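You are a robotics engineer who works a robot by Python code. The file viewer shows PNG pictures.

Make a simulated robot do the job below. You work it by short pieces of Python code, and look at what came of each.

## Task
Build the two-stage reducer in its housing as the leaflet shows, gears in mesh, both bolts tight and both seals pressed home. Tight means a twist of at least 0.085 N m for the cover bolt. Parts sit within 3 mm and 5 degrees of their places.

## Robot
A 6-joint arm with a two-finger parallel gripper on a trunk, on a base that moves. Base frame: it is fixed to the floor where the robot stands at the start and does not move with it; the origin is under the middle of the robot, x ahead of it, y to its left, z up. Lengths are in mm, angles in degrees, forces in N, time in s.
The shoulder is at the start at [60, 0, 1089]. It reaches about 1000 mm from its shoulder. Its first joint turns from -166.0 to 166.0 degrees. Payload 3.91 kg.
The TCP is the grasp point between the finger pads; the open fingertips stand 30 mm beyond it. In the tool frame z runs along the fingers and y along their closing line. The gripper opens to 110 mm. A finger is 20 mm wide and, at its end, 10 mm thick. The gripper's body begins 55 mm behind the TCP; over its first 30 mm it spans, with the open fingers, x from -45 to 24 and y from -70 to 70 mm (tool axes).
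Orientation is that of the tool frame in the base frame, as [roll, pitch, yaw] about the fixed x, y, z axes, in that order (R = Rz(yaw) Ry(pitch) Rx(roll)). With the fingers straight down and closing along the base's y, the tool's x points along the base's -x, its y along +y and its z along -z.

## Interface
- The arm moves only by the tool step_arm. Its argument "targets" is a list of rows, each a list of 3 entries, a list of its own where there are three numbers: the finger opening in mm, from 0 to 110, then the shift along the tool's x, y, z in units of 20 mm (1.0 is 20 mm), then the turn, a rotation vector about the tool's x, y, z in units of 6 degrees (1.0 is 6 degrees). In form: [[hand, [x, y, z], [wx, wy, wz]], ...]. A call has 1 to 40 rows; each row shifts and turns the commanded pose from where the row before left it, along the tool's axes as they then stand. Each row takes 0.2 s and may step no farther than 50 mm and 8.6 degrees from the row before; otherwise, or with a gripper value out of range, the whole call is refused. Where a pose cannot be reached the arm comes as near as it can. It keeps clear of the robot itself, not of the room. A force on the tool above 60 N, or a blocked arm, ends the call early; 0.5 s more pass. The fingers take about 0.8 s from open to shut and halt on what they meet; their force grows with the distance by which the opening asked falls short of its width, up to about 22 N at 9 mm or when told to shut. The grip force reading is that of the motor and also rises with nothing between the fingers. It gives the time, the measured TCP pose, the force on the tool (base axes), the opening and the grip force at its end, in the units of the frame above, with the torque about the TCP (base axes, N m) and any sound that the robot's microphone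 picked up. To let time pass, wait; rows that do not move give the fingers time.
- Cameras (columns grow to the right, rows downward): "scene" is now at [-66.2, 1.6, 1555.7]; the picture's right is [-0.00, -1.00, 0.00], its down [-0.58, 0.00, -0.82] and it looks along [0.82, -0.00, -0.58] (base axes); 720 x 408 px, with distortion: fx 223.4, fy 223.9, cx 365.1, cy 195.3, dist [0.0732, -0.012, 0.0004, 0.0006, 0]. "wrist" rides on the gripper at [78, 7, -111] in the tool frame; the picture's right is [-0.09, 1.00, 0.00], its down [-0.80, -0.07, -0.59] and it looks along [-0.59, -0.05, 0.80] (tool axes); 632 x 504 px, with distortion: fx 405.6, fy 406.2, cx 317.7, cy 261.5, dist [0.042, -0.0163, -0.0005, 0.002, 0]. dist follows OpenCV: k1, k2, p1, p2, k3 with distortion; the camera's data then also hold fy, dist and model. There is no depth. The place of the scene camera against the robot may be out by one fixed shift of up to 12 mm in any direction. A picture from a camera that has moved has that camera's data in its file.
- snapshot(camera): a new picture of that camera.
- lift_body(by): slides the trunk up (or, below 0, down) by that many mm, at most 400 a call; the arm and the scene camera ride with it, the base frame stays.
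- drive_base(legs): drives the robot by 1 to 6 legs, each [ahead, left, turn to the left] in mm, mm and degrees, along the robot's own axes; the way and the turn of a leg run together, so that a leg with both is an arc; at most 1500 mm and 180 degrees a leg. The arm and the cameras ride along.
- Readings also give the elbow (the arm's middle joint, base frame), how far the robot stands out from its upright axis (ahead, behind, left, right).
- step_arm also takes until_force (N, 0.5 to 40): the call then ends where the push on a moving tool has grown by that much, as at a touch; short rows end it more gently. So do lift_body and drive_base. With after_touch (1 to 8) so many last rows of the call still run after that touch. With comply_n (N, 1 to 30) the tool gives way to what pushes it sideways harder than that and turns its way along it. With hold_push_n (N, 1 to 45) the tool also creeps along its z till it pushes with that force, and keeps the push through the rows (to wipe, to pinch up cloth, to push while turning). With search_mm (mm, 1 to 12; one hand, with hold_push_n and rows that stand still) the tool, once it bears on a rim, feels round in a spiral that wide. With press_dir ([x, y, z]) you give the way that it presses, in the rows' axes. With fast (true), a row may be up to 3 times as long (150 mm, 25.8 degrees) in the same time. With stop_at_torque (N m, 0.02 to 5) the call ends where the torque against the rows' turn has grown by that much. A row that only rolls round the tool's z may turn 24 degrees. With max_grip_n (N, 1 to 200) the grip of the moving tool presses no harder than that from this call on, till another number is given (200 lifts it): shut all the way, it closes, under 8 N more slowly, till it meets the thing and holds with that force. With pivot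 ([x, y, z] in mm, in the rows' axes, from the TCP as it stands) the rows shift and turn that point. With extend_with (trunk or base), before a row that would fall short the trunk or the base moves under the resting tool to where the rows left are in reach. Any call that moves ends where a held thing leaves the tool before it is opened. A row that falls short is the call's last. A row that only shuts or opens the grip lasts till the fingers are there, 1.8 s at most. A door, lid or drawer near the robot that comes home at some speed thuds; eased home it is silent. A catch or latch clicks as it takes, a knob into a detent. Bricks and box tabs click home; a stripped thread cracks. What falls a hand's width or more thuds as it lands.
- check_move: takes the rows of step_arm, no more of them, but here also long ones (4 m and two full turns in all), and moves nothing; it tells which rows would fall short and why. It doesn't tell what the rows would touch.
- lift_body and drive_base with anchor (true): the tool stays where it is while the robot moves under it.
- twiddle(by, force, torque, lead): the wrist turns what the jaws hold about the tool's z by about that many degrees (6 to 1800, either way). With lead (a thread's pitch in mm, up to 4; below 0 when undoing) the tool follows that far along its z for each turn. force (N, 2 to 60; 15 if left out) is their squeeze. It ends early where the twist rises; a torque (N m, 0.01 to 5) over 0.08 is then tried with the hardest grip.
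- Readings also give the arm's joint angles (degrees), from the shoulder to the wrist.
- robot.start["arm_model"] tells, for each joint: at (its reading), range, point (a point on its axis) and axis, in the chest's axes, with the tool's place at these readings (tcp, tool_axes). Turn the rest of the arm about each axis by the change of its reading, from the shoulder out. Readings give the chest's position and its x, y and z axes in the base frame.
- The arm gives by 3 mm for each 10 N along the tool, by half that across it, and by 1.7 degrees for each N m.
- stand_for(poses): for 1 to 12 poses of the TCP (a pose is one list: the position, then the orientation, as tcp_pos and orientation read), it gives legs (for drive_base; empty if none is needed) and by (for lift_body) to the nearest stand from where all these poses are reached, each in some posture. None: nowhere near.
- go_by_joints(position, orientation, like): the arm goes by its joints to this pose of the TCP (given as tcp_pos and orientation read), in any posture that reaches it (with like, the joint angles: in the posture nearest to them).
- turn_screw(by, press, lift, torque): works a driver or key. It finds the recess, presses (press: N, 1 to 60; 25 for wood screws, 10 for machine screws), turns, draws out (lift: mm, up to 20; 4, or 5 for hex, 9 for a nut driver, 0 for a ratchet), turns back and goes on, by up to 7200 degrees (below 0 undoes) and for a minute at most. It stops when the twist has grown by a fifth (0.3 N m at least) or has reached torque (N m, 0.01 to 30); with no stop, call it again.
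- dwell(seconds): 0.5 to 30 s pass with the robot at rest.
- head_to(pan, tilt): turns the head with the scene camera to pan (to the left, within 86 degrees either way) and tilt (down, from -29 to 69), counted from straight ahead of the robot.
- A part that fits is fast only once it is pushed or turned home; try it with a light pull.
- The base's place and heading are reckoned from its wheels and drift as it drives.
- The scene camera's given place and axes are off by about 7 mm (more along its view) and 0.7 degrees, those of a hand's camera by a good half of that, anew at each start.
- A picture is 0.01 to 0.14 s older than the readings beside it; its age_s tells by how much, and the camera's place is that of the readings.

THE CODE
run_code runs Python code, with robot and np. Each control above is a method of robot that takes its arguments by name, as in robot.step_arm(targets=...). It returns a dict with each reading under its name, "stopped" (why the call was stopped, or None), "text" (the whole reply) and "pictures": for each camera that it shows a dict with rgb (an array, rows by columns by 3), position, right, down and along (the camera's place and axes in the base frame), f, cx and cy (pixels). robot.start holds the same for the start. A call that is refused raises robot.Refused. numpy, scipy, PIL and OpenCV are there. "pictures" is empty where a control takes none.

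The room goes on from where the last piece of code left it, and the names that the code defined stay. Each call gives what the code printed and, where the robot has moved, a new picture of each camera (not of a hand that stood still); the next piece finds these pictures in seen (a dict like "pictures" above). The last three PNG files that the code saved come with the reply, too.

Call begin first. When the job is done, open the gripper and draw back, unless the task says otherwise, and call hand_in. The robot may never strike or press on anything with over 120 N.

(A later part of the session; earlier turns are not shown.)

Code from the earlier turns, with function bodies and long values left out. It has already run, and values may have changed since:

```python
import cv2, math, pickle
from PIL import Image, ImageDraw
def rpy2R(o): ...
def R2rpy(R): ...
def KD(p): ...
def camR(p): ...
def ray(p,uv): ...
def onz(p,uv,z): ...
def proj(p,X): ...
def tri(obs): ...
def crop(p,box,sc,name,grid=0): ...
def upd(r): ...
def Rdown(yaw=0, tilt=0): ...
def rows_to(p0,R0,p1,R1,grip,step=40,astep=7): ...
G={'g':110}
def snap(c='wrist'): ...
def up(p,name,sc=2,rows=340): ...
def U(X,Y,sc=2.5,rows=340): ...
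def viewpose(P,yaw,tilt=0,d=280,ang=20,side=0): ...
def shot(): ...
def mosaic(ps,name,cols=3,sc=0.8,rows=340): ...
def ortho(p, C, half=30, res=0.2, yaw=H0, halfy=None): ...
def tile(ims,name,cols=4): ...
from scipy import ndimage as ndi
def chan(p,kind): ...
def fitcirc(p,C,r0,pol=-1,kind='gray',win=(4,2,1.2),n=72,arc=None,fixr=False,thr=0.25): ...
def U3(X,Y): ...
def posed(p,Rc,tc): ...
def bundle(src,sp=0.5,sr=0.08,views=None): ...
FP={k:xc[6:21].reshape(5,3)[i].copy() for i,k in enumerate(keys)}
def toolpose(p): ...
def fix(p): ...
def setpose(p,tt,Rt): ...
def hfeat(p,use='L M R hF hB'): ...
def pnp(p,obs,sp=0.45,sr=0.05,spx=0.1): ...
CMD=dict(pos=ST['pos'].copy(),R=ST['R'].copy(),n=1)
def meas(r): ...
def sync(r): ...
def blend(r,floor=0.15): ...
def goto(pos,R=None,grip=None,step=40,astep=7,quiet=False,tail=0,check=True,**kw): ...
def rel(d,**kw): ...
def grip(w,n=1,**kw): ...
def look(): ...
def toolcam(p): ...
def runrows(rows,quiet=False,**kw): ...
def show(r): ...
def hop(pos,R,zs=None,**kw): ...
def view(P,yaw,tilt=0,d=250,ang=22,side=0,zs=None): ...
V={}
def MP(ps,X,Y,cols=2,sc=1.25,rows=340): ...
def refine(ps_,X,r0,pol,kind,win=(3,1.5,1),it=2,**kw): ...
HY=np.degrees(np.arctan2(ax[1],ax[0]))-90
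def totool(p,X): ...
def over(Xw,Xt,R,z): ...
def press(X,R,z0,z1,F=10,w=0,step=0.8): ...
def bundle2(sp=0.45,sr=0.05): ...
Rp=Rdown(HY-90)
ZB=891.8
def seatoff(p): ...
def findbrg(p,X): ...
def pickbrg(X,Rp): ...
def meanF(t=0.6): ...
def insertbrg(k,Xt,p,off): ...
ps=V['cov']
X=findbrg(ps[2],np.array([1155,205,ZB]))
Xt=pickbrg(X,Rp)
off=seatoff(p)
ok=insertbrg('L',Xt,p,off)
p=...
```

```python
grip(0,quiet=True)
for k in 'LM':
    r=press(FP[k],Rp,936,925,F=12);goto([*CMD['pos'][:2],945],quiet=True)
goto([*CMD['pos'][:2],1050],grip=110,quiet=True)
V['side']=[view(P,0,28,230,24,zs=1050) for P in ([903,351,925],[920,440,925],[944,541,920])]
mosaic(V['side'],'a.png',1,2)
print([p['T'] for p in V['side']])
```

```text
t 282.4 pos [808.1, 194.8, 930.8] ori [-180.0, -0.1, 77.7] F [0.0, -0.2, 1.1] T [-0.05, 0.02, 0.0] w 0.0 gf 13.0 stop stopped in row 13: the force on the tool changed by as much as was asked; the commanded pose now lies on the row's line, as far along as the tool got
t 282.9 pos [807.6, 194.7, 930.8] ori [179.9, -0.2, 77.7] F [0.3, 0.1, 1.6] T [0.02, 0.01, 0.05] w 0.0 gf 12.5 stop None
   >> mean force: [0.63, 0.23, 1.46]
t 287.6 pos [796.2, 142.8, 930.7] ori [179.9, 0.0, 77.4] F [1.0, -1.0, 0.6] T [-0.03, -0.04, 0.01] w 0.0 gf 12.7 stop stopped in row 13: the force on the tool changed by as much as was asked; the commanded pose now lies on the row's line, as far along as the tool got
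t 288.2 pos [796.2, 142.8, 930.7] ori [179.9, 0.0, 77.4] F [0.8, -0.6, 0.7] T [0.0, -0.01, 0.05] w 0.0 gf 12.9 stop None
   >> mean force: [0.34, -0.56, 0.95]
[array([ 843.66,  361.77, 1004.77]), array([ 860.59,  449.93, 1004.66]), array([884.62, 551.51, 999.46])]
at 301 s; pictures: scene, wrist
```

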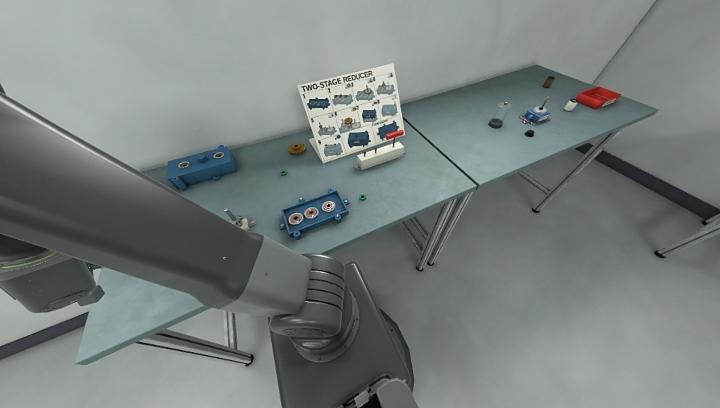

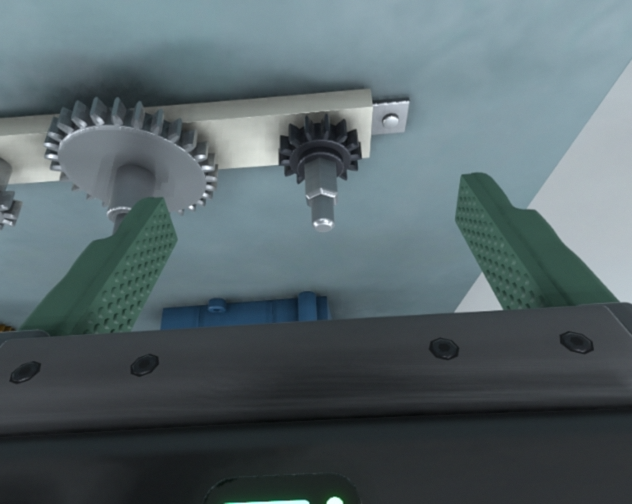

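```python
def elev(p,C,z0,z1,half=50,res=0.2,marks=10):
    # picture rectified onto the upright plane through C that faces the camera
    d=np.array(C[:2],float)-p['position'][:2];d/=np.linalg.norm(d);rt=np.array([d[1],-d[0],0])
    xs=np.arange(-half,half+1e-6,res);zs=np.arange(z1,z0-1e-6,-res)
    X=np.array([C[0],C[1],0.])+xs[None,:,None]*rt+zs[:,None,None]*np.array([0,0,1.])
    uv=proj(p,X.reshape(-1,3)).reshape(len(zs),len(xs),2).astype(np.float32)
    im=Image.fromarray(cv2.remap(p['rgb'],uv[...,0],uv[...,1],cv2.INTER_CUBIC));dr=ImageDraw.Draw(im)
    for z in range(int(z0//marks+1)*marks,int(z1),marks):
        y=(z1-z)/res;dr.line([(0,y),(14,y)],fill=(255,255,0));dr.text((16,y-5),str(z),fill=(255,255,0));dr.line([(half/res-2,y),(half/res+2,y)],fill=(255,0,0))
    for x in range(-int(half//10)*10,int(half)+1,10): dr.line([((x+half)/res,0),((x+half)/res,10)],fill=(255,255,0))
    return np.array(im)
SH={'in':np.array([903.0,351.1]),'out':np.array([921,439.6]),'mid':np.array([944.7,541.2])}
tile([elev(p,SH[k],850,1000,52) for p,k in zip(V['side'],('in','out','mid'))],'a.png',3)
tile([np.array(crop(p['rgb'][:340][::-1,::-1].copy(),(210,0,420,270),2.5,None)) for p in V['side']],'b.png',3)
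```

```text
at 301 s; pictures: a.png, b.png
```

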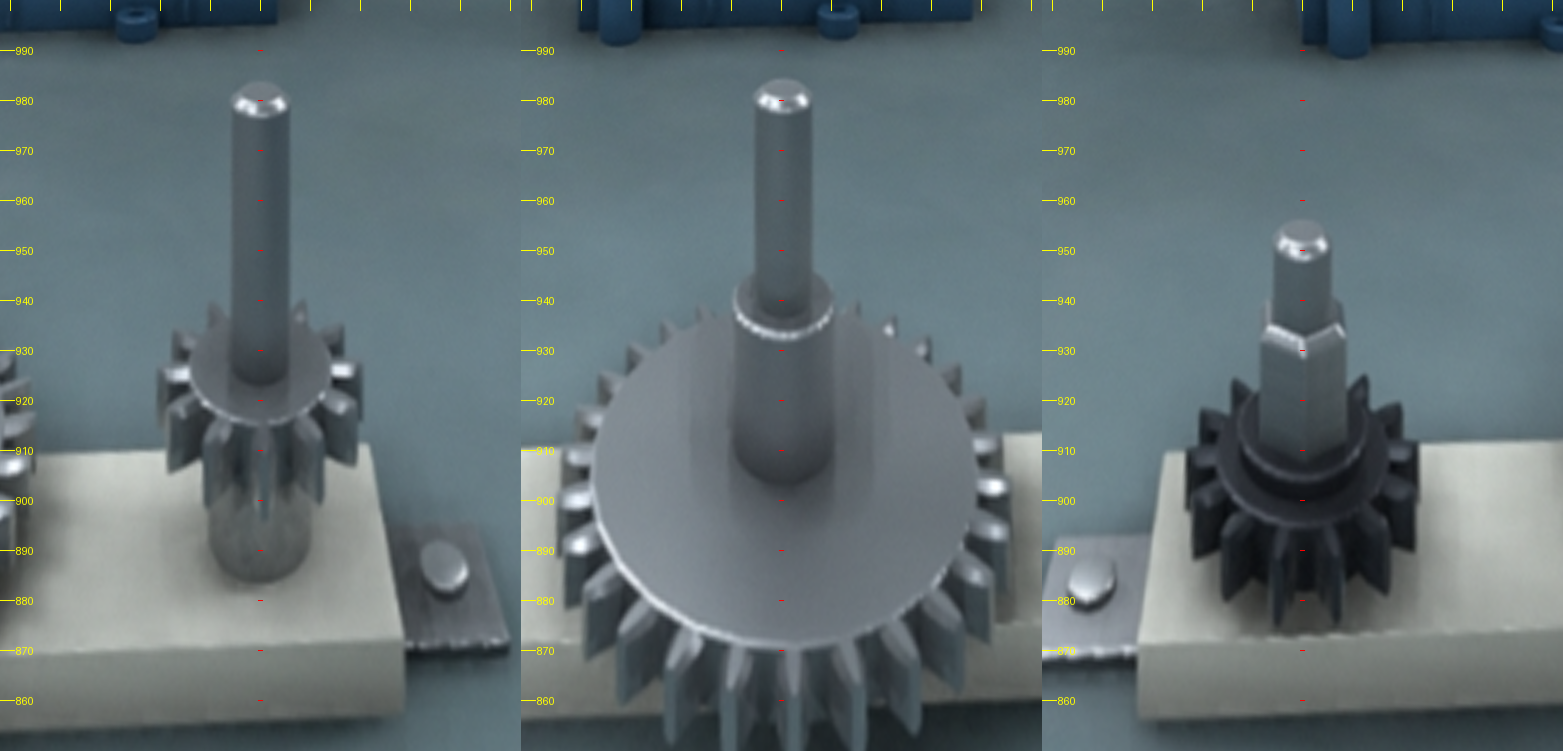

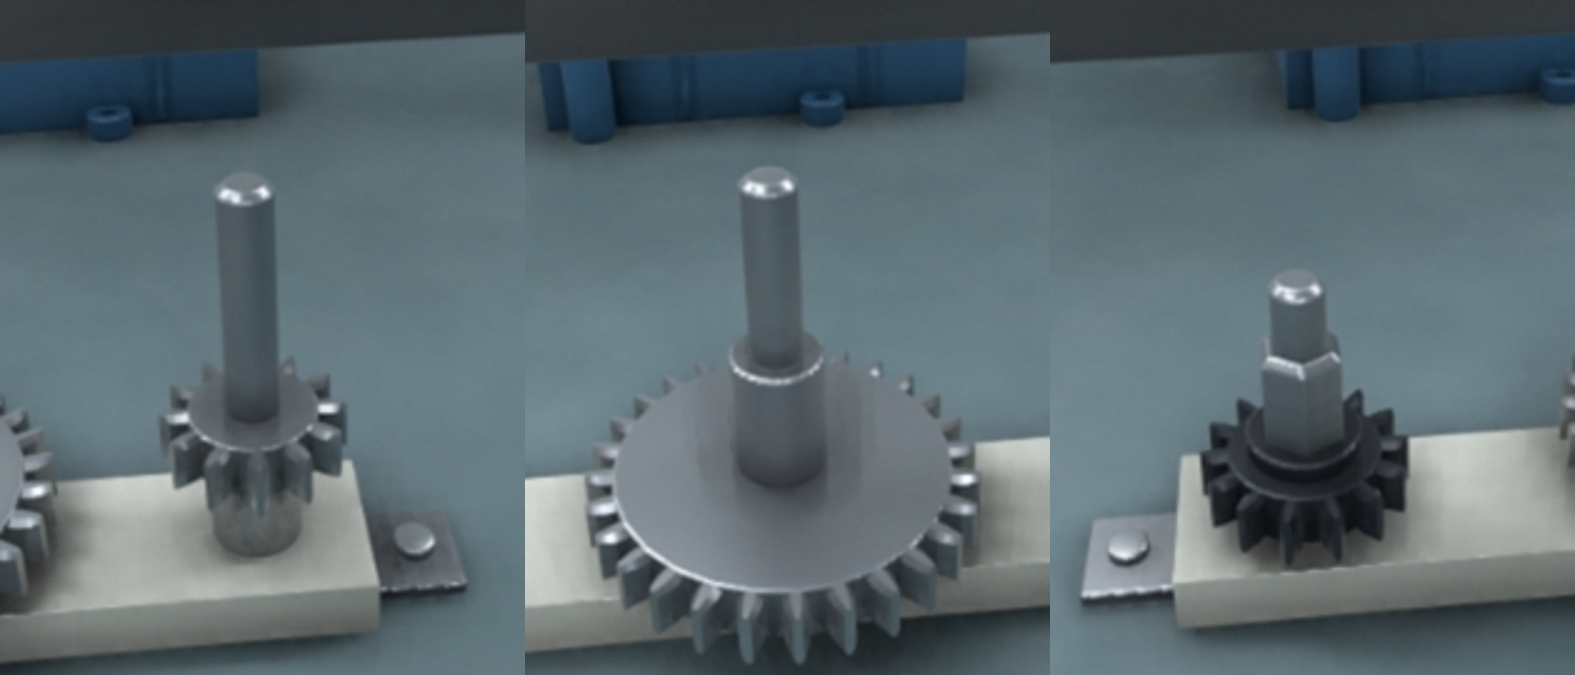

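```python
R0=Rdown(HY)
G['g']=50
hop([921,439.6,1030],R0,zs=1050)
p=look()
def polar(p,C,r0,r1,res=0.1,n=720):
    th=np.linspace(0,2*np.pi,n,endpoint=False);rs=np.arange(r0,r1,res)
    X=np.array(C,float)+rs[:,None,None]*np.c_[np.cos(th),np.sin(th),0*th][None]
    uv=proj(p,X.reshape(-1,3)).reshape(len(rs),n,2).astype(np.float32)
    return cv2.remap(p['rgb'],uv[...,0],uv[...,1],cv2.INTER_CUBIC)
def marked(p,C,half,res,radii=(),yaw=HY):
    im=Image.fromarray(ortho(p,C,half,res,yaw));d=ImageDraw.Draw(im);c=half/res
    d.line([(c-6,c),(c+6,c)],fill=(255,0,0));d.line([(c,c-6),(c,c+6)],fill=(255,0,0))
    for r in radii:
        for a in range(0,360,10):
            x,y=c+r/res*np.cos(np.radians(a)),c+r/res*np.sin(np.radians(a));d.ellipse([x-1,y-1,x+1,y+1],fill=(255,0,0))
    return np.array(im)
tile([marked(p,[921,439.6,910.5],50,0.125,(38,45)),marked(p,[921,439.6,981],12.5,0.125/4,(4,6))],'a.png',2)
pA=p
```

```text
t 305.2 pos [920.9, 439.8, 1030.6] ori [179.7, 0.1, 167.4] F [-0.5, 0.1, -0.4] T [0.02, -0.04, -0.01] w 50.6 gf 0.0 stop None
at 306 s; pictures: scene, wrist, a.png
```

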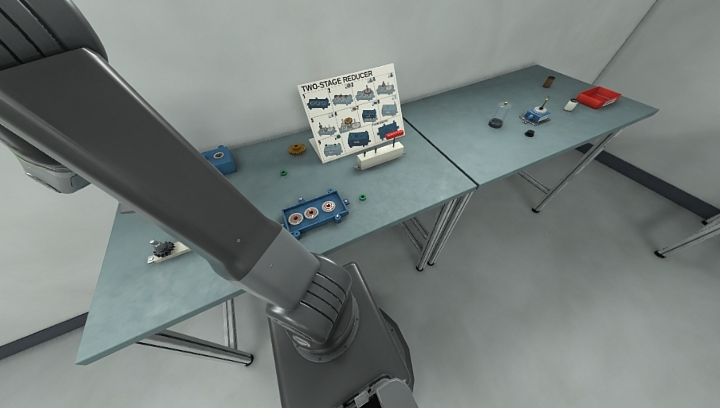

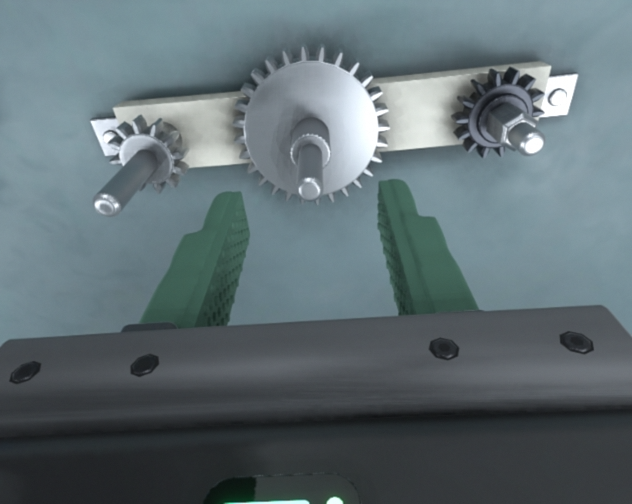

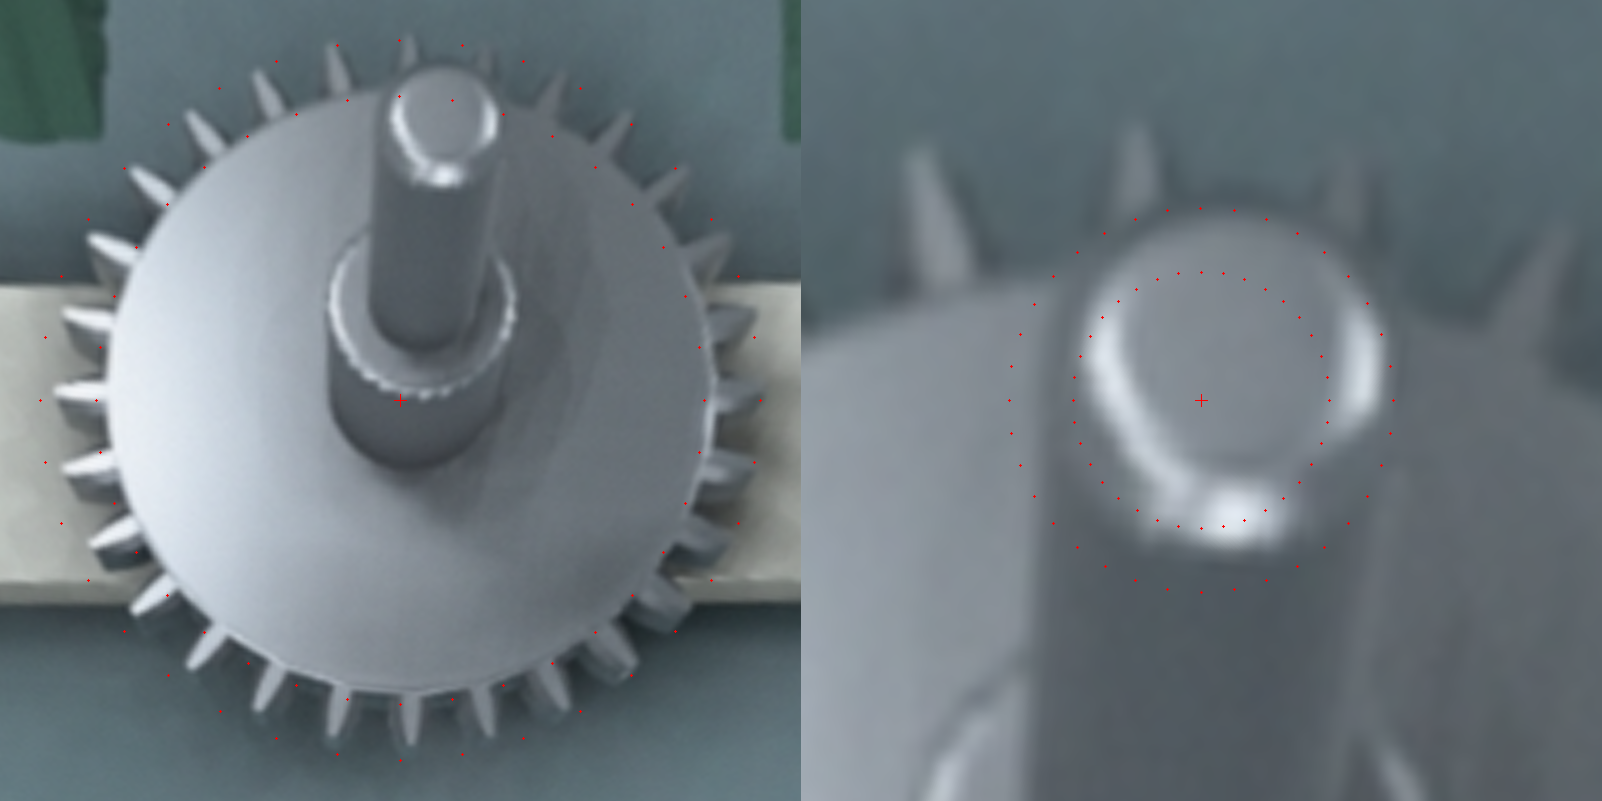

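```python
def fitdisc(p,C,r,win=(2.5,1.2,0.8),pol=-1,kind='gray',**kw):
    m=fitcirc(p,C,r,pol,kind,win=win,n=144,**kw);print('  disc',m['C'],'r',round(m['r'],2),'inl',round(m['inl'],2),'rms',round(m['rms'],2));return m['C']
X=fitdisc(pA,[921.8,438.3,910.5],37.9)
goto([X[0],X[1],1012],R0,grip=34,quiet=True)
r=goto([X[0],X[1],975],R0,step=8,until_force=4)
p=look();X2=fitdisc(p,X,37.9);print(totool(p,X2));pB=p
print(tri([(pA,proj(pA,X)),(pB,proj(pB,X2))]))
tile([marked(p,X2,50,0.125,(37.9,))],'a.png',1)
```

```text
disc [921.84 437.99 910.5 ] r 38.02 inl 0.68 rms 0.2
t 308.5 pos [922.5, 438.3, 975.9] ori [-179.8, -0.2, 167.4] F [0.4, -0.1, 0.1] T [-0.02, 0.05, 0.03] w 34.2 gf 0.0 stop None
  disc [922.8  438.48 910.5 ] r 38.18 inl 0.49 rms 0.19
[-1.12  0.27 64.72]
(array([919.52, 439.24, 918.2 ]), [array([ 0.7, -0. ]), array([-0.9,  0. ])])
at 309 s; pictures: scene, wrist, a.png
```

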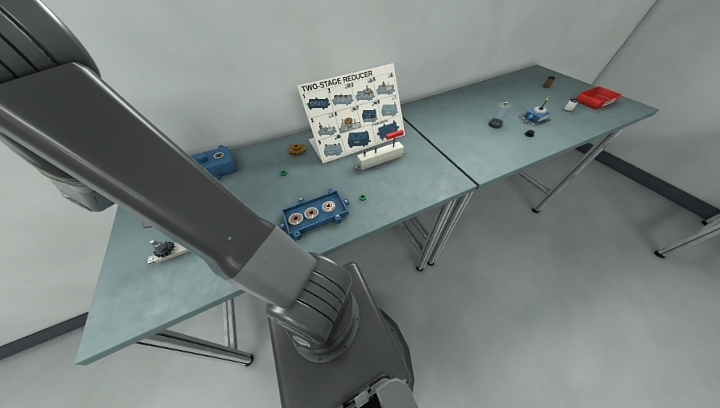

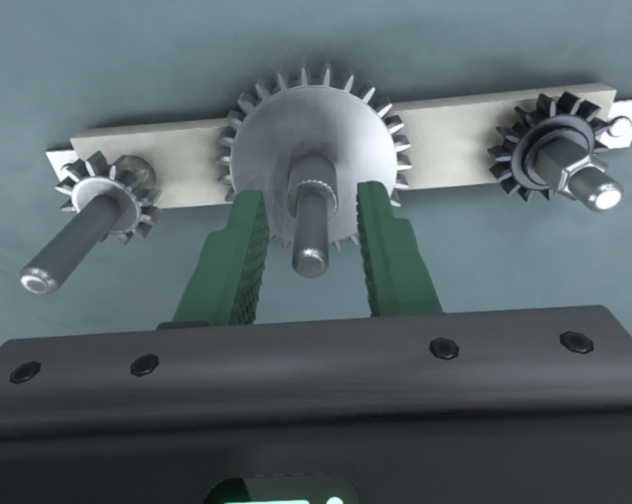

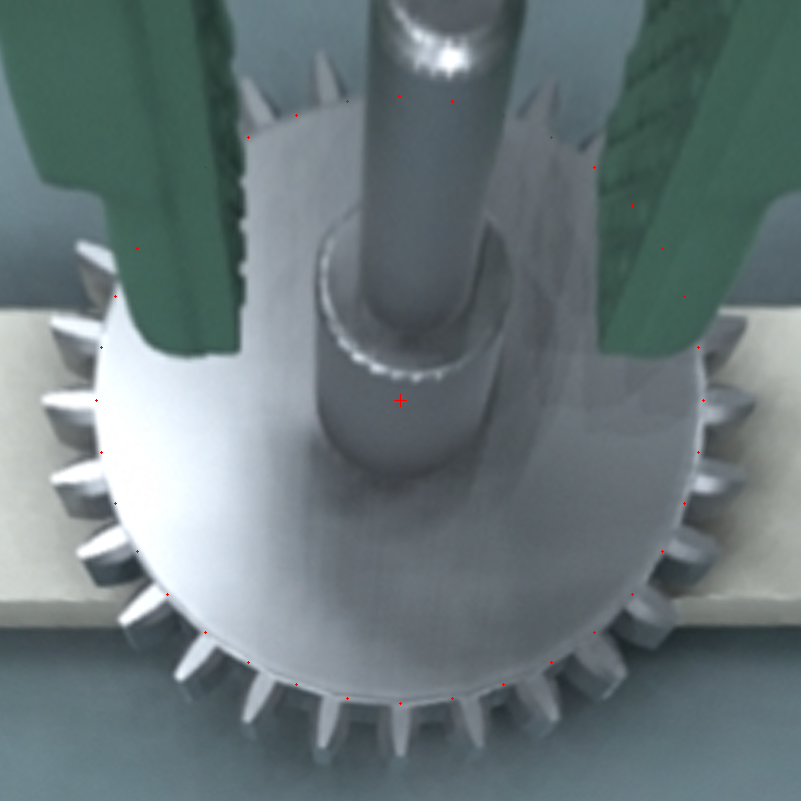

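```python
def re(p): return setpose(p,p['T'],p['Rt'])
vs=[re(q) for q in V['rack']+[V['side'][1],V['side'][2],pA,pB]]
print(refine(vs,np.array([922,438.3,910.5]),38,-1,'gray',win=(2.5,1.2,0.8),n=144))
```

```text
(array([921.59, 438.9 , 911.22]), [(np.float64(37.64), np.float64(0.58)), (np.float64(38.03), np.float64(0.76)), (np.float64(38.0), np.float64(0.64)), (np.float64(38.09), np.float64(0.54)), (np.float64(38.18), np.float64(0.46)), (np.float64(37.9), np.float64(0.69)), (np.float64(38.02), np.float64(0.49))], [array([-0.5,  1.6]), array([0. , 0.7]), array([-0.4, -0. ]), array([-0.1,  0.1]), array([-1. , -0.2]), array([ 1.4, -0.5]), array([ 0.1, -2. ])])
at 309 s; pictures: none, as the robot has not moved
```

```python
r=grip(0,n=2)
p=look();X2=fitdisc(p,X2*[1,1,0]+[0,0,911.2],38);Xt=totool(p,X2);print(Xt);pG=p
r=rel([0,0,16],step=2,until_force=8)
F,r=meanF();print(F)
```

```text
t 310.0 pos [922.2, 440.1, 975.1] ori [-180.0, 0.0, 167.5] F [-0.1, 0.7, -0.9] T [-0.04, 0.01, 0.01] w 11.6 gf 21.8 stop None
   >> mean force: [-0.25, -0.01, -0.52]
  disc [921.99 438.3  911.2 ] r 37.94 inl 0.53 rms 0.15
[-0.26  0.06 63.77]
t 312.6 pos [919.7, 438.4, 990.3] ori [-179.9, 0.1, 167.4] F [0.0, 0.1, -6.4] T [-0.01, 0.03, 0.01] w 11.6 gf 21.7 stop None
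[ 0.1  -0.44 -6.35]
at 313 s; pictures: scene, wrist
```

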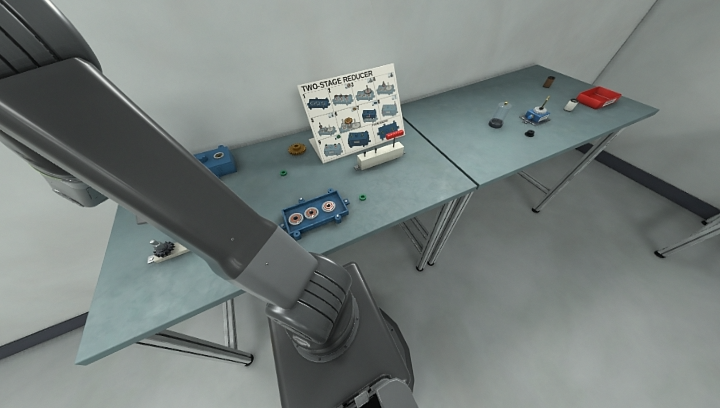

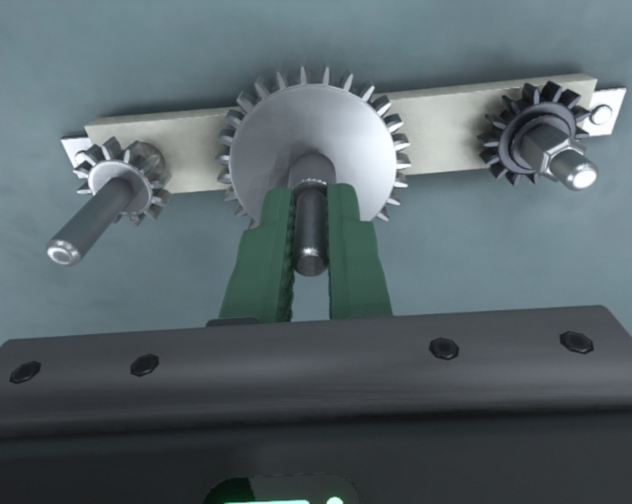

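```python
CMD['load']=7
ZBT=900.0
BP={k:np.array([FP[k][0],FP[k][1],ZBT]) for k in 'LMR'}
def brgoff(p,ks='LMR'):
    o=[]
    for k in ks:
        m=fitcirc(p,BP[k],14.55,-1,'orange',win=(2.5,1.2,0.8),fixr=True)
        if m and m['inl']>0.35: print('  ',k,m['C']-BP[k],round(m['inl'],2),round(m['rms'],2));o.append(m['C']-BP[k])
    return np.array(o)
goto([*CMD['pos'][:2],1090],step=15,quiet=True)
T=over(BP['R'],Xt,R0,1090);goto(T,R0,step=20,quiet=True)
goto([T[0],T[1],1004],R0,step=15)
p=look();o=brgoff(p,'LM');Xt2=fitdisc(toolcam(p),Xt,38);print(p['T'],CMD['pos'])
for k in ('hF','hB'):
    m=fitcirc(p,FP[k],3,1,'blue',win=(1.5,1,0.8))
    if m: print(k,m['C']-FP[k],m['r'],m['inl'])
```

```text
t 322.4 pos [782.5, 82.4, 1003.6] ori [-179.9, 0.2, 167.8] F [0.0, -0.7, -6.4] T [-0.06, 0.02, -0.01] w 11.6 gf 22.1 stop None
   L [-0.06 -0.02  0.  ] 1.0 0.07
   M [-0.27  0.09  0.  ] 0.93 0.09
  disc [-0.08  0.3  63.77] r 37.89 inl 0.56 rms 0.15
[ 781.76   81.56 1003.86] [ 781.67   81.4  1003.94]
hB [0.23 1.44 0.  ] 2.749550052017427 0.5694444444444444
at 323 s; pictures: scene, wrist
```

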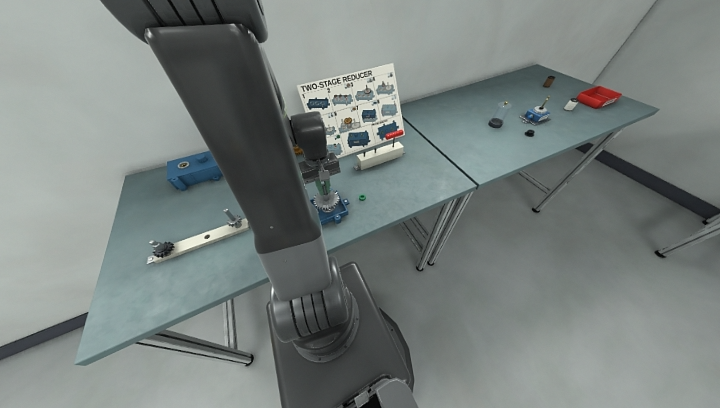

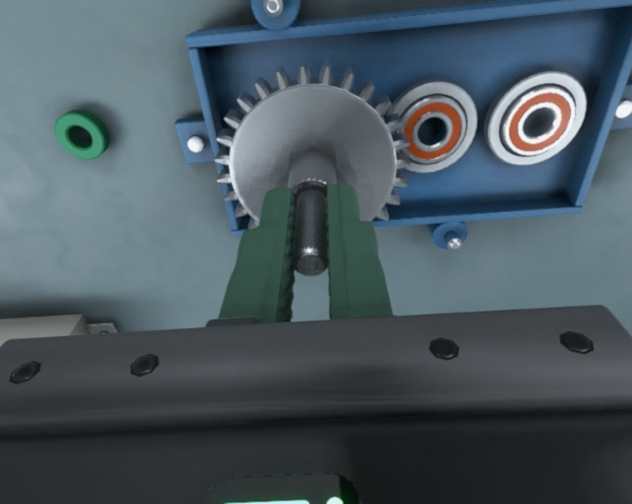

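```python
d=BP['R']+o.mean(0)-(p['T']+p['Rt']@Xt2);d[2]=0;print(d)
T=CMD['pos']+d
goto([T[0],T[1],997],R0,step=4,until_force=5)
r=goto([T[0],T[1],979],step=1.0,until_force=9)
F,r=meanF();print(F,CMD['pos'])
```

```text
[-0.37 -0.52  0.  ]
t 323.7 pos [780.5, 81.2, 995.6] ori [-179.9, 0.1, 167.9] F [-1.3, -0.1, -6.5] T [-0.03, -0.03, 0.0] w 11.6 gf 22.2 stop None
t 328.1 pos [782.3, 81.1, 982.5] ori [-179.9, 0.2, 167.9] F [0.0, 0.1, -5.2] T [-0.06, 0.02, 0.0] w 11.6 gf 21.6 stop stopped in row 18: the force on the tool changed by as much as was asked; the commanded pose now lies on the row's line, as far along as the tool got
[ 0.21 -0.2  -4.57] [781.28  80.89 982.49]
at 329 s; pictures: scene, wrist
```

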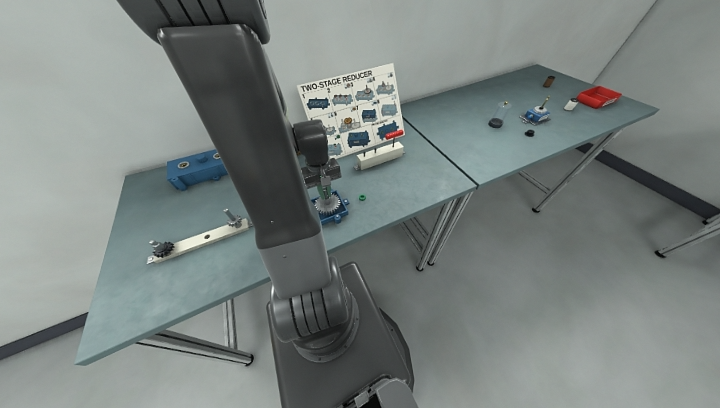

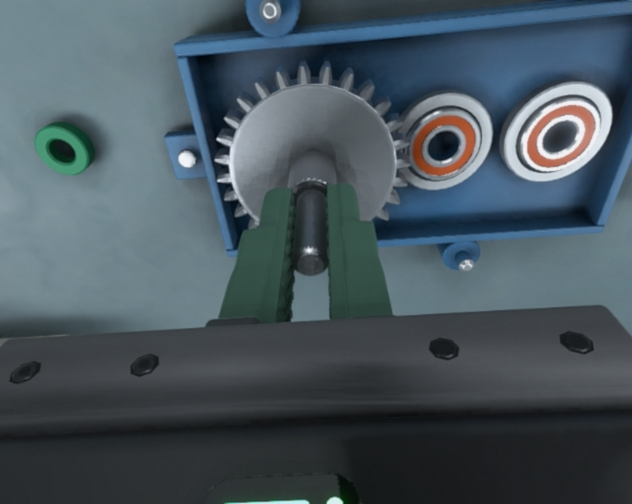

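```python
grip(40,n=2);CMD['load']=0
goto([*CMD['pos'][:2],1040],step=15,quiet=True)
goto([BP['M'][0],BP['M'][1]-20,1050],R0,grip=90,quiet=True)
p=look();o=brgoff(p,'LM')
XO=fitdisc(p,BP['R']+[0,0,19],38);print(XO-BP['R'])
def phase(p,C,N,r0,r1,kind='gray',arc=None,pol=1,n=1440):
    # angle (deg, base frame) of a tooth, modulo the pitch
    img=chan(p,kind);th=np.linspace(0,2*np.pi,n,endpoint=False);rs=np.linspace(r0,r1,6)
    X=np.array(C,float)+rs[:,None,None]*np.c_[np.cos(th),np.sin(th),0*th][None]
    uv=proj(p,X.reshape(-1,3));v=ndi.map_coordinates(img,[uv[:,1],uv[:,0]],order=1,mode='nearest').reshape(6,n).mean(0)*pol
    v=v-ndi.uniform_filter1d(v,int(n/N),mode='wrap')
    v=v/np.sqrt(ndi.uniform_filter1d(v*v,int(n/N),mode='wrap')+4)
    w=np.ones(n)
    if arc is not None: w=(np.abs((np.degrees(th)-arc[0]+180)%360-180)<arc[1])*1.
    z=(w*v*np.exp(1j*N*th)).sum()/w.sum()
    return (np.degrees(np.angle(z))/N)%(360/N),abs(z)
def teethpic(p,C,N,ph,rt,half,res,rr=None):
    im=Image.fromarray(ortho(p,C,half,res,HY));d=ImageDraw.Draw(im);c=half/res
    for i in range(N):
        a=np.radians(ph+i*360/N-HY)
        for r in (rt,rt+1,rt-4):
            x,y=c-r/res*np.sin(a),c-r/res*np.cos(a);d.ellipse([x-1.5,y-1.5,x+1.5,y+1.5],fill=(255,0,0))
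    d.line([(c-6,c),(c+6,c)],fill=(255,0,0));d.line([(c,c-6),(c,c+6)],fill=(255,0,0))
    return np.array(im)
for arc in (None,(HY+90,60),(HY,60),(HY+180,60),(HY-90,60)): print(phase(p,XO,28,40,43,arc=arc))
phO=phase(p,XO,28,40,43,arc=(HY+90,90))[0]
tile([teethpic(p,XO,28,phO,45,52,0.125)],'a.png',1)
```

```text
t 329.6 pos [782.2, 81.2, 982.0] ori [-179.9, 0.1, 167.9] F [-0.9, 0.2, 0.1] T [-0.04, -0.02, -0.01] w 39.7 gf 0.0 stop None
   >> mean force: [-0.16, 0.02, -0.54]
   L [-0.7   0.52  0.  ] 1.0 0.07
   M [-0.79  0.75  0.  ] 1.0 0.1
  disc [781.41  82.07 919.  ] r 37.84 inl 0.65 rms 0.15
[-0.38  0.85 19.  ]
(np.float64(1.3279886356171424), np.float64(0.6156026602782135))
(np.float64(1.9566318995778134), np.float64(0.6423203541188484))
(np.float64(1.3491296729573752), np.float64(0.6109729049643418))
(np.float64(1.0384947884337232), np.float64(0.6416118376214299))
(np.float64(0.8296965161198973), np.float64(0.6021504904124421))
at 332 s; pictures: scene, wrist, a.png
```

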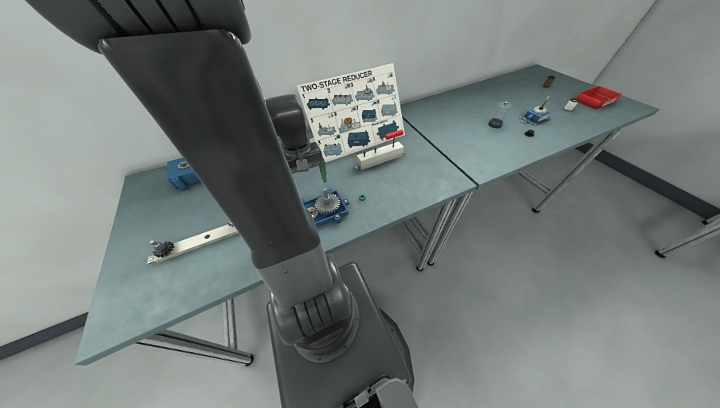

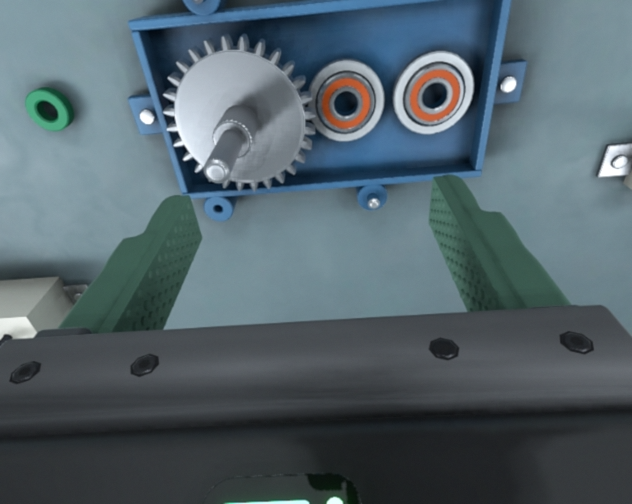

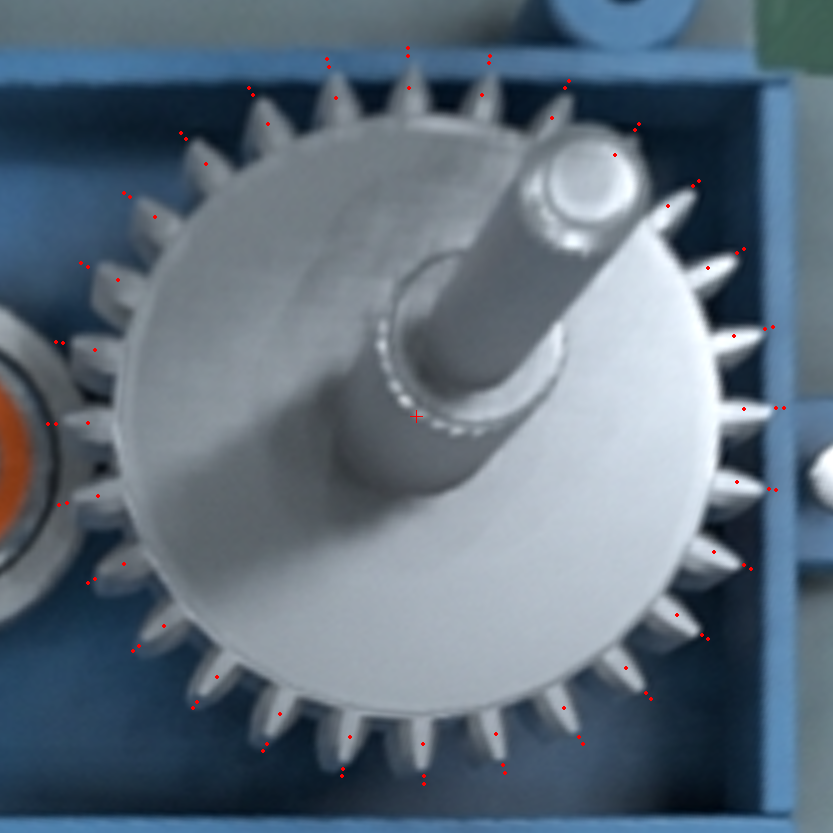

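```python
phO=1.4
G['g']=60
hop([945,541,1010],Rdown(HY-80),zs=1050);pA=look()
goto([945,541,1010],R0);pB=look()
XM=np.array([945,540.5,910.5])
tile([marked(q,[XM[0],XM[1],z],26,0.1,rr) for q in (pA,pB) for z,rr in ((910.5,(17,24)),(915,(13,)),(936,(9,)))],'a.png',3)
```

```text
t 336.6 pos [943.6, 541.0, 1009.9] ori [179.8, -0.1, 87.5] F [1.1, 0.3, 0.0] T [0.07, -0.02, -0.05] w 59.8 gf 0.0 stop None
t 339.9 pos [945.1, 541.7, 1011.3] ori [180.0, 0.1, 167.9] F [0.2, -1.0, -0.8] T [0.02, 0.02, 0.0] w 59.8 gf 0.1 stop None
at 340 s; pictures: scene, wrist, a.png
```

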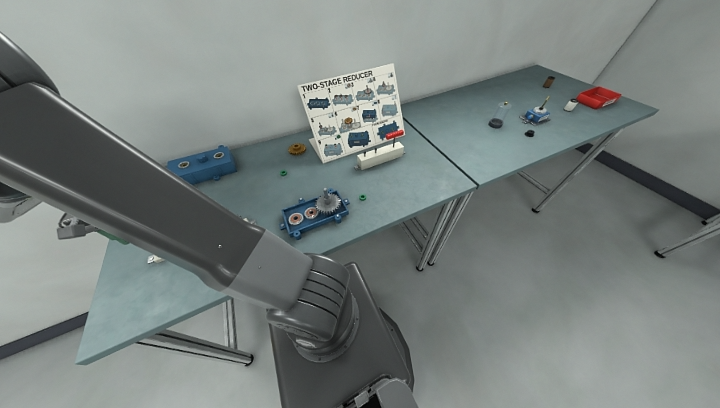

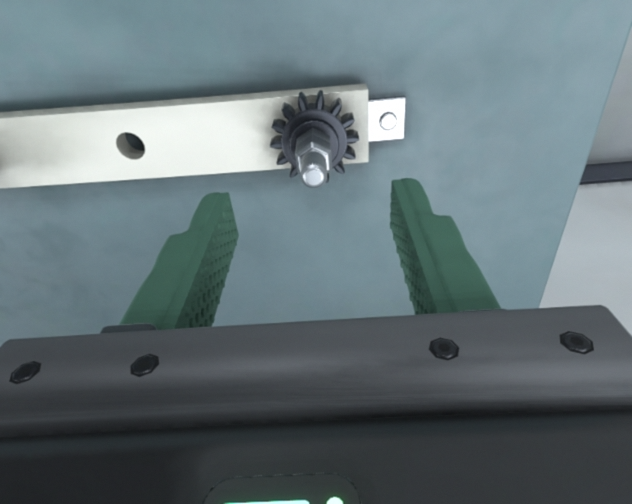

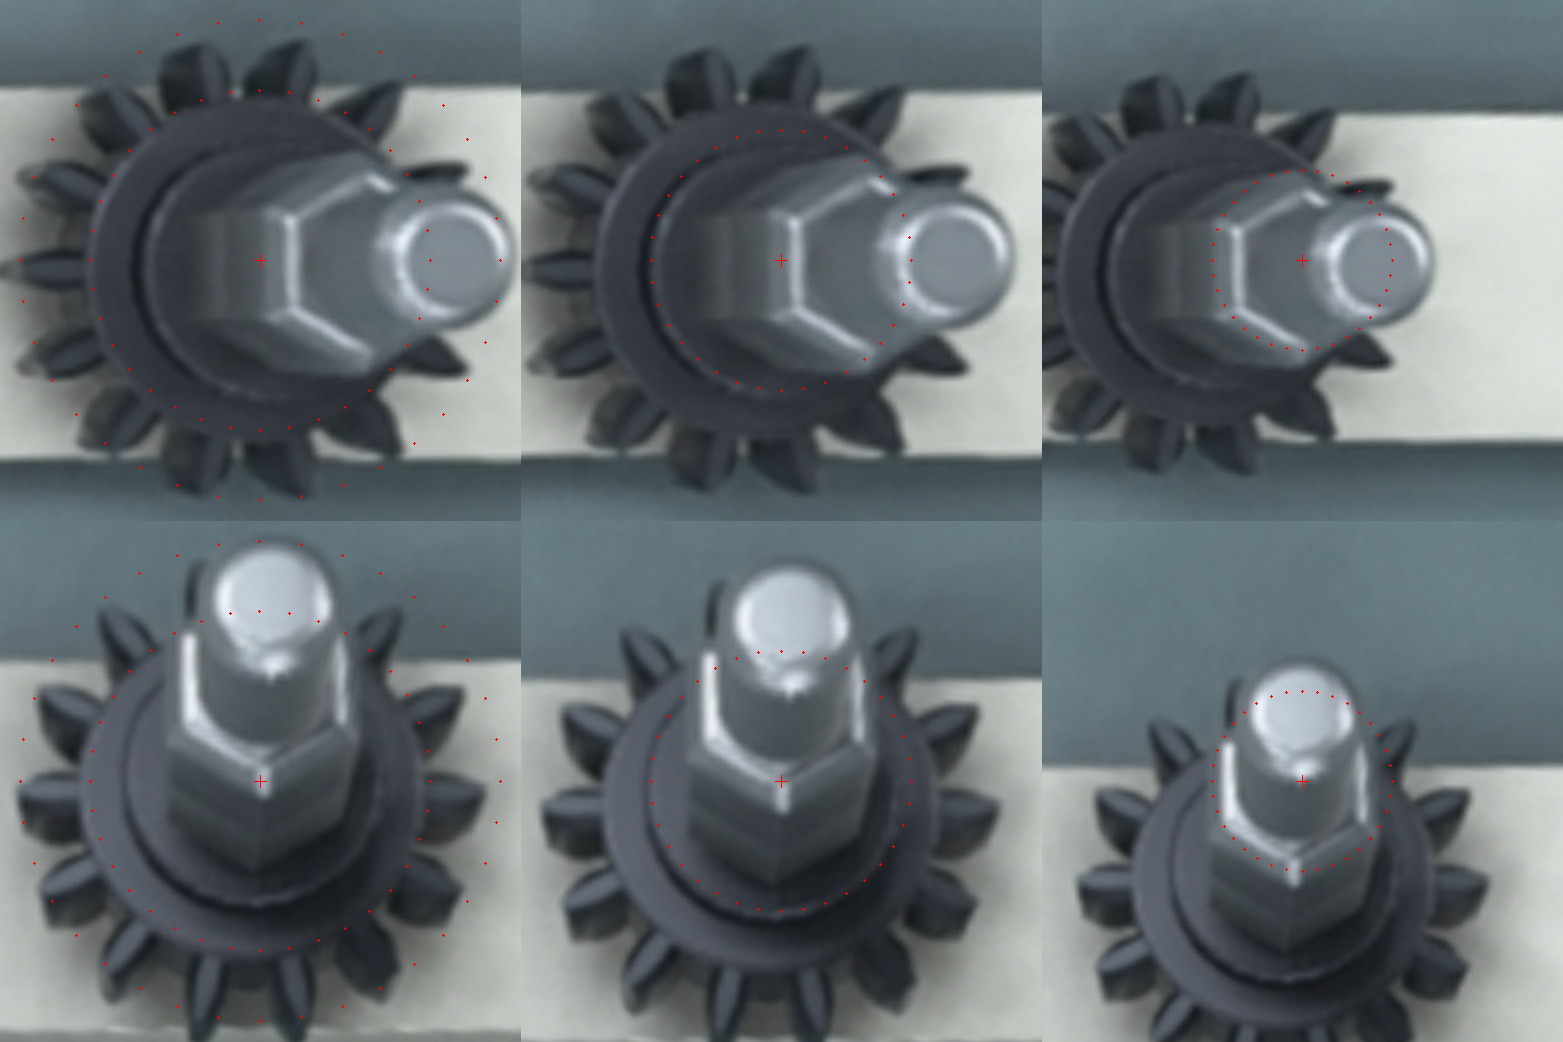

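```python
XM=np.array([944.4,541.45,910.7])
print(phase(pB,XM,14,19,22,pol=-1),phase(pA,XM,14,19,22,pol=-1))
goto([XM[0],XM[1],990],R0,grip=36,quiet=True)
r=goto([XM[0],XM[1],950],R0,step=8,until_force=4)
p=look();ims=[marked(p,XM,26,0.1,(17,))]
print(totool(p,XM))
tile(ims,'a.png',1)
```

```text
(np.float64(2.9972887297721575), np.float64(0.12783253929526509)) (np.float64(0.9388404182558358), np.float64(0.3741115418049856))
t 343.2 pos [943.3, 540.6, 948.0] ori [-179.9, 0.0, 167.8] F [0.7, 0.0, -0.9] T [0.0, 0.0, 0.0] w 35.8 gf 0.1 stop None
[-0.32  0.61 38.56]
at 344 s; pictures: scene, wrist, a.png
```

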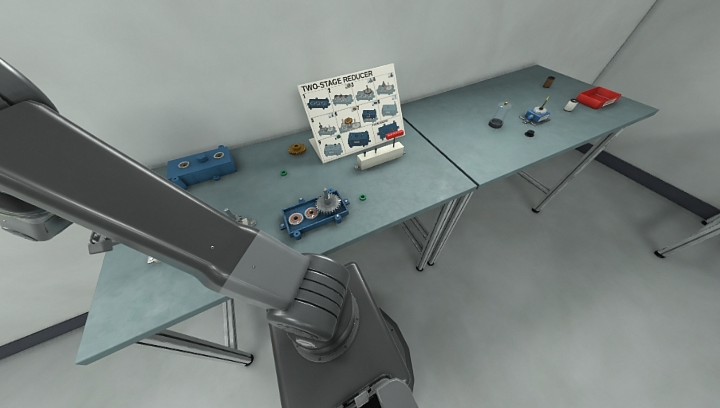

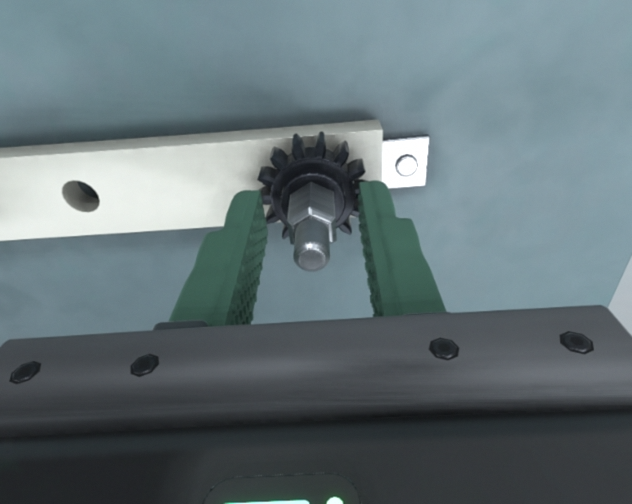

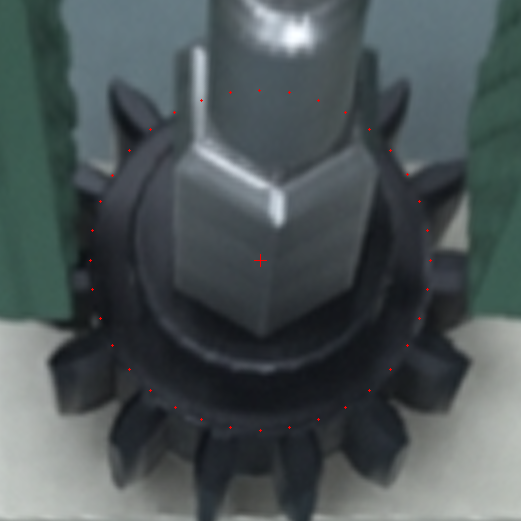

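```python
r=grip(0,n=2)
Xt=np.array([-0.3,0.25,39.0])
CMD['load']=3
r=rel([0,0,16],step=2,until_force=8)
F,r=meanF();print(F)
p=look();im1=marked(toolcam(p),Xt,26,0.1,(17,),yaw=180)
goto([*CMD['pos'][:2],1065],step=20,quiet=True)
Rm=Rdown(HY+11)
T=over(BP['M'],Xt,Rm,1065);goto(T,Rm,step=25,quiet=True)
goto([T[0],T[1],985],Rm,step=15)
p=look();o=brgoff(p,'L');print(p['T'],CMD['pos'])
XO=fitdisc(p,BP['R']+[0,0,19],38);print(XO-BP['R'],phase(p,XO,28,40,43,arc=(HY+180,80)))
tile([im1,marked(toolcam(p),Xt,26,0.1,(17,),yaw=180)],'a.png',2)
```

```text
t 344.6 pos [944.9, 540.9, 949.8] ori [-179.9, 0.0, 167.8] F [0.6, -0.2, 0.5] T [-0.04, -0.03, -0.02] w 16.7 gf 22.4 stop None
   >> mean force: [0.25, 0.22, 0.08]
t 346.7 pos [945.0, 541.3, 966.8] ori [-179.9, 0.0, 167.8] F [-0.4, -1.3, -1.8] T [-0.01, 0.03, 0.01] w 16.7 gf 22.4 stop None
[ 0.15 -0.02 -2.15]
t 355.7 pos [795.4, 141.9, 984.8] ori [-179.8, 0.1, 178.7] F [0.0, 0.4, -2.0] T [0.0, -0.02, -0.01] w 16.7 gf 21.5 stop None
   L [0.45 1.22 0.  ] 1.0 0.06
[794.84 142.36 984.9 ] [795.   142.33 984.97]
  disc [781.93  82.63 919.  ] r 37.77 inl 0.57 rms 0.19
[ 0.14  1.4  19.  ] (np.float64(1.188785836308572), np.float64(0.6063119537016247))
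at 356 s; pictures: scene, wrist, a.png
```

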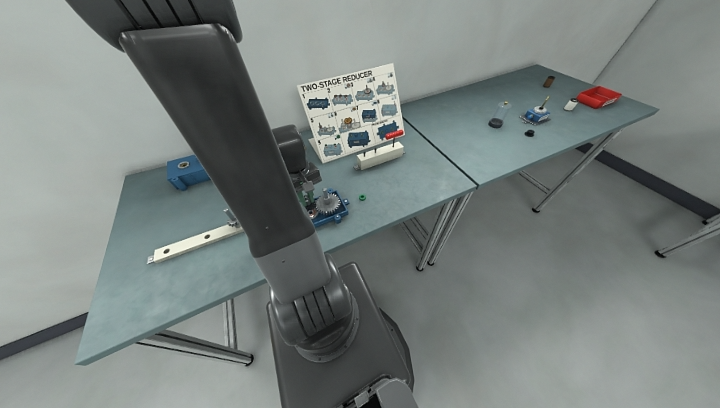

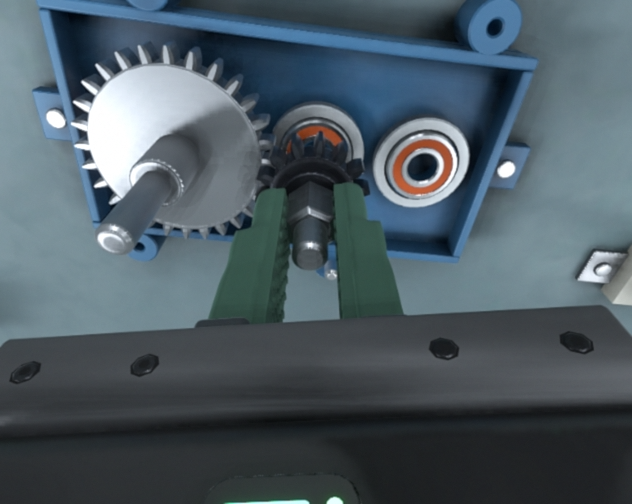

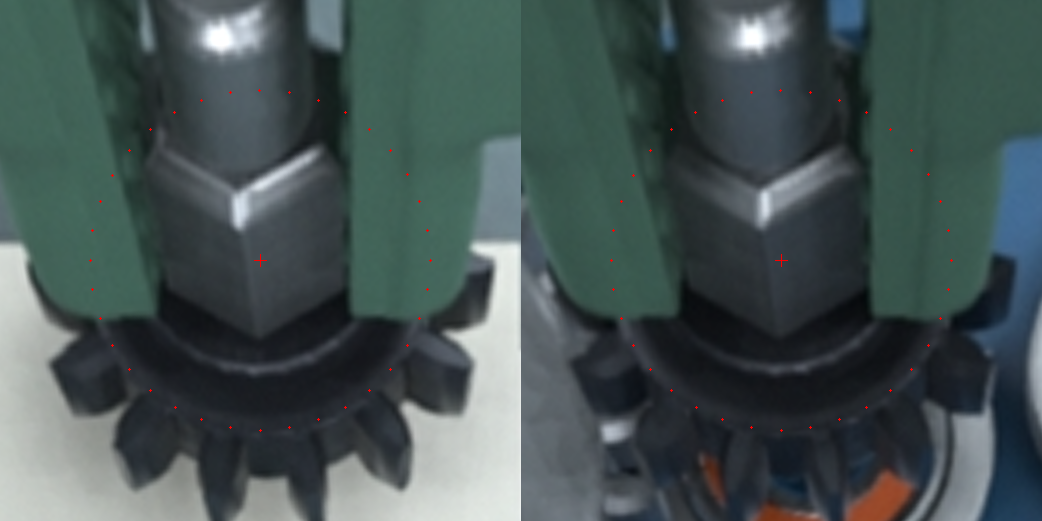

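```python
off=np.array([0.3,1.3,0])
d=BP['M']+off-(p['T']+p['Rt']@Xt);d[2]=0;print(d)
T=CMD['pos']+d
goto([T[0],T[1],977],Rm,step=4,until_force=5)
r=goto([T[0],T[1],955],step=1.0,until_force=7)
F,r=meanF();print(F,CMD['pos'])
```

```text
[0.36 1.4  0.  ]
t 357.2 pos [797.2, 143.4, 975.1] ori [-179.8, 0.1, 178.7] F [1.0, 0.0, -2.3] T [0.01, -0.02, 0.0] w 16.7 gf 21.5 stop None
t 362.3 pos [795.1, 142.9, 956.0] ori [179.9, 0.0, 178.7] F [-0.4, -1.1, -2.3] T [-0.06, -0.05, 0.02] w 16.7 gf 22.2 stop stopped in row 22: the force on the tool changed by as much as was asked; the commanded pose now lies on the row's line, as far along as the tool got
[ 0.07 -0.56 -2.12] [795.38 143.73 956.  ]
at 363 s; pictures: scene, wrist
```

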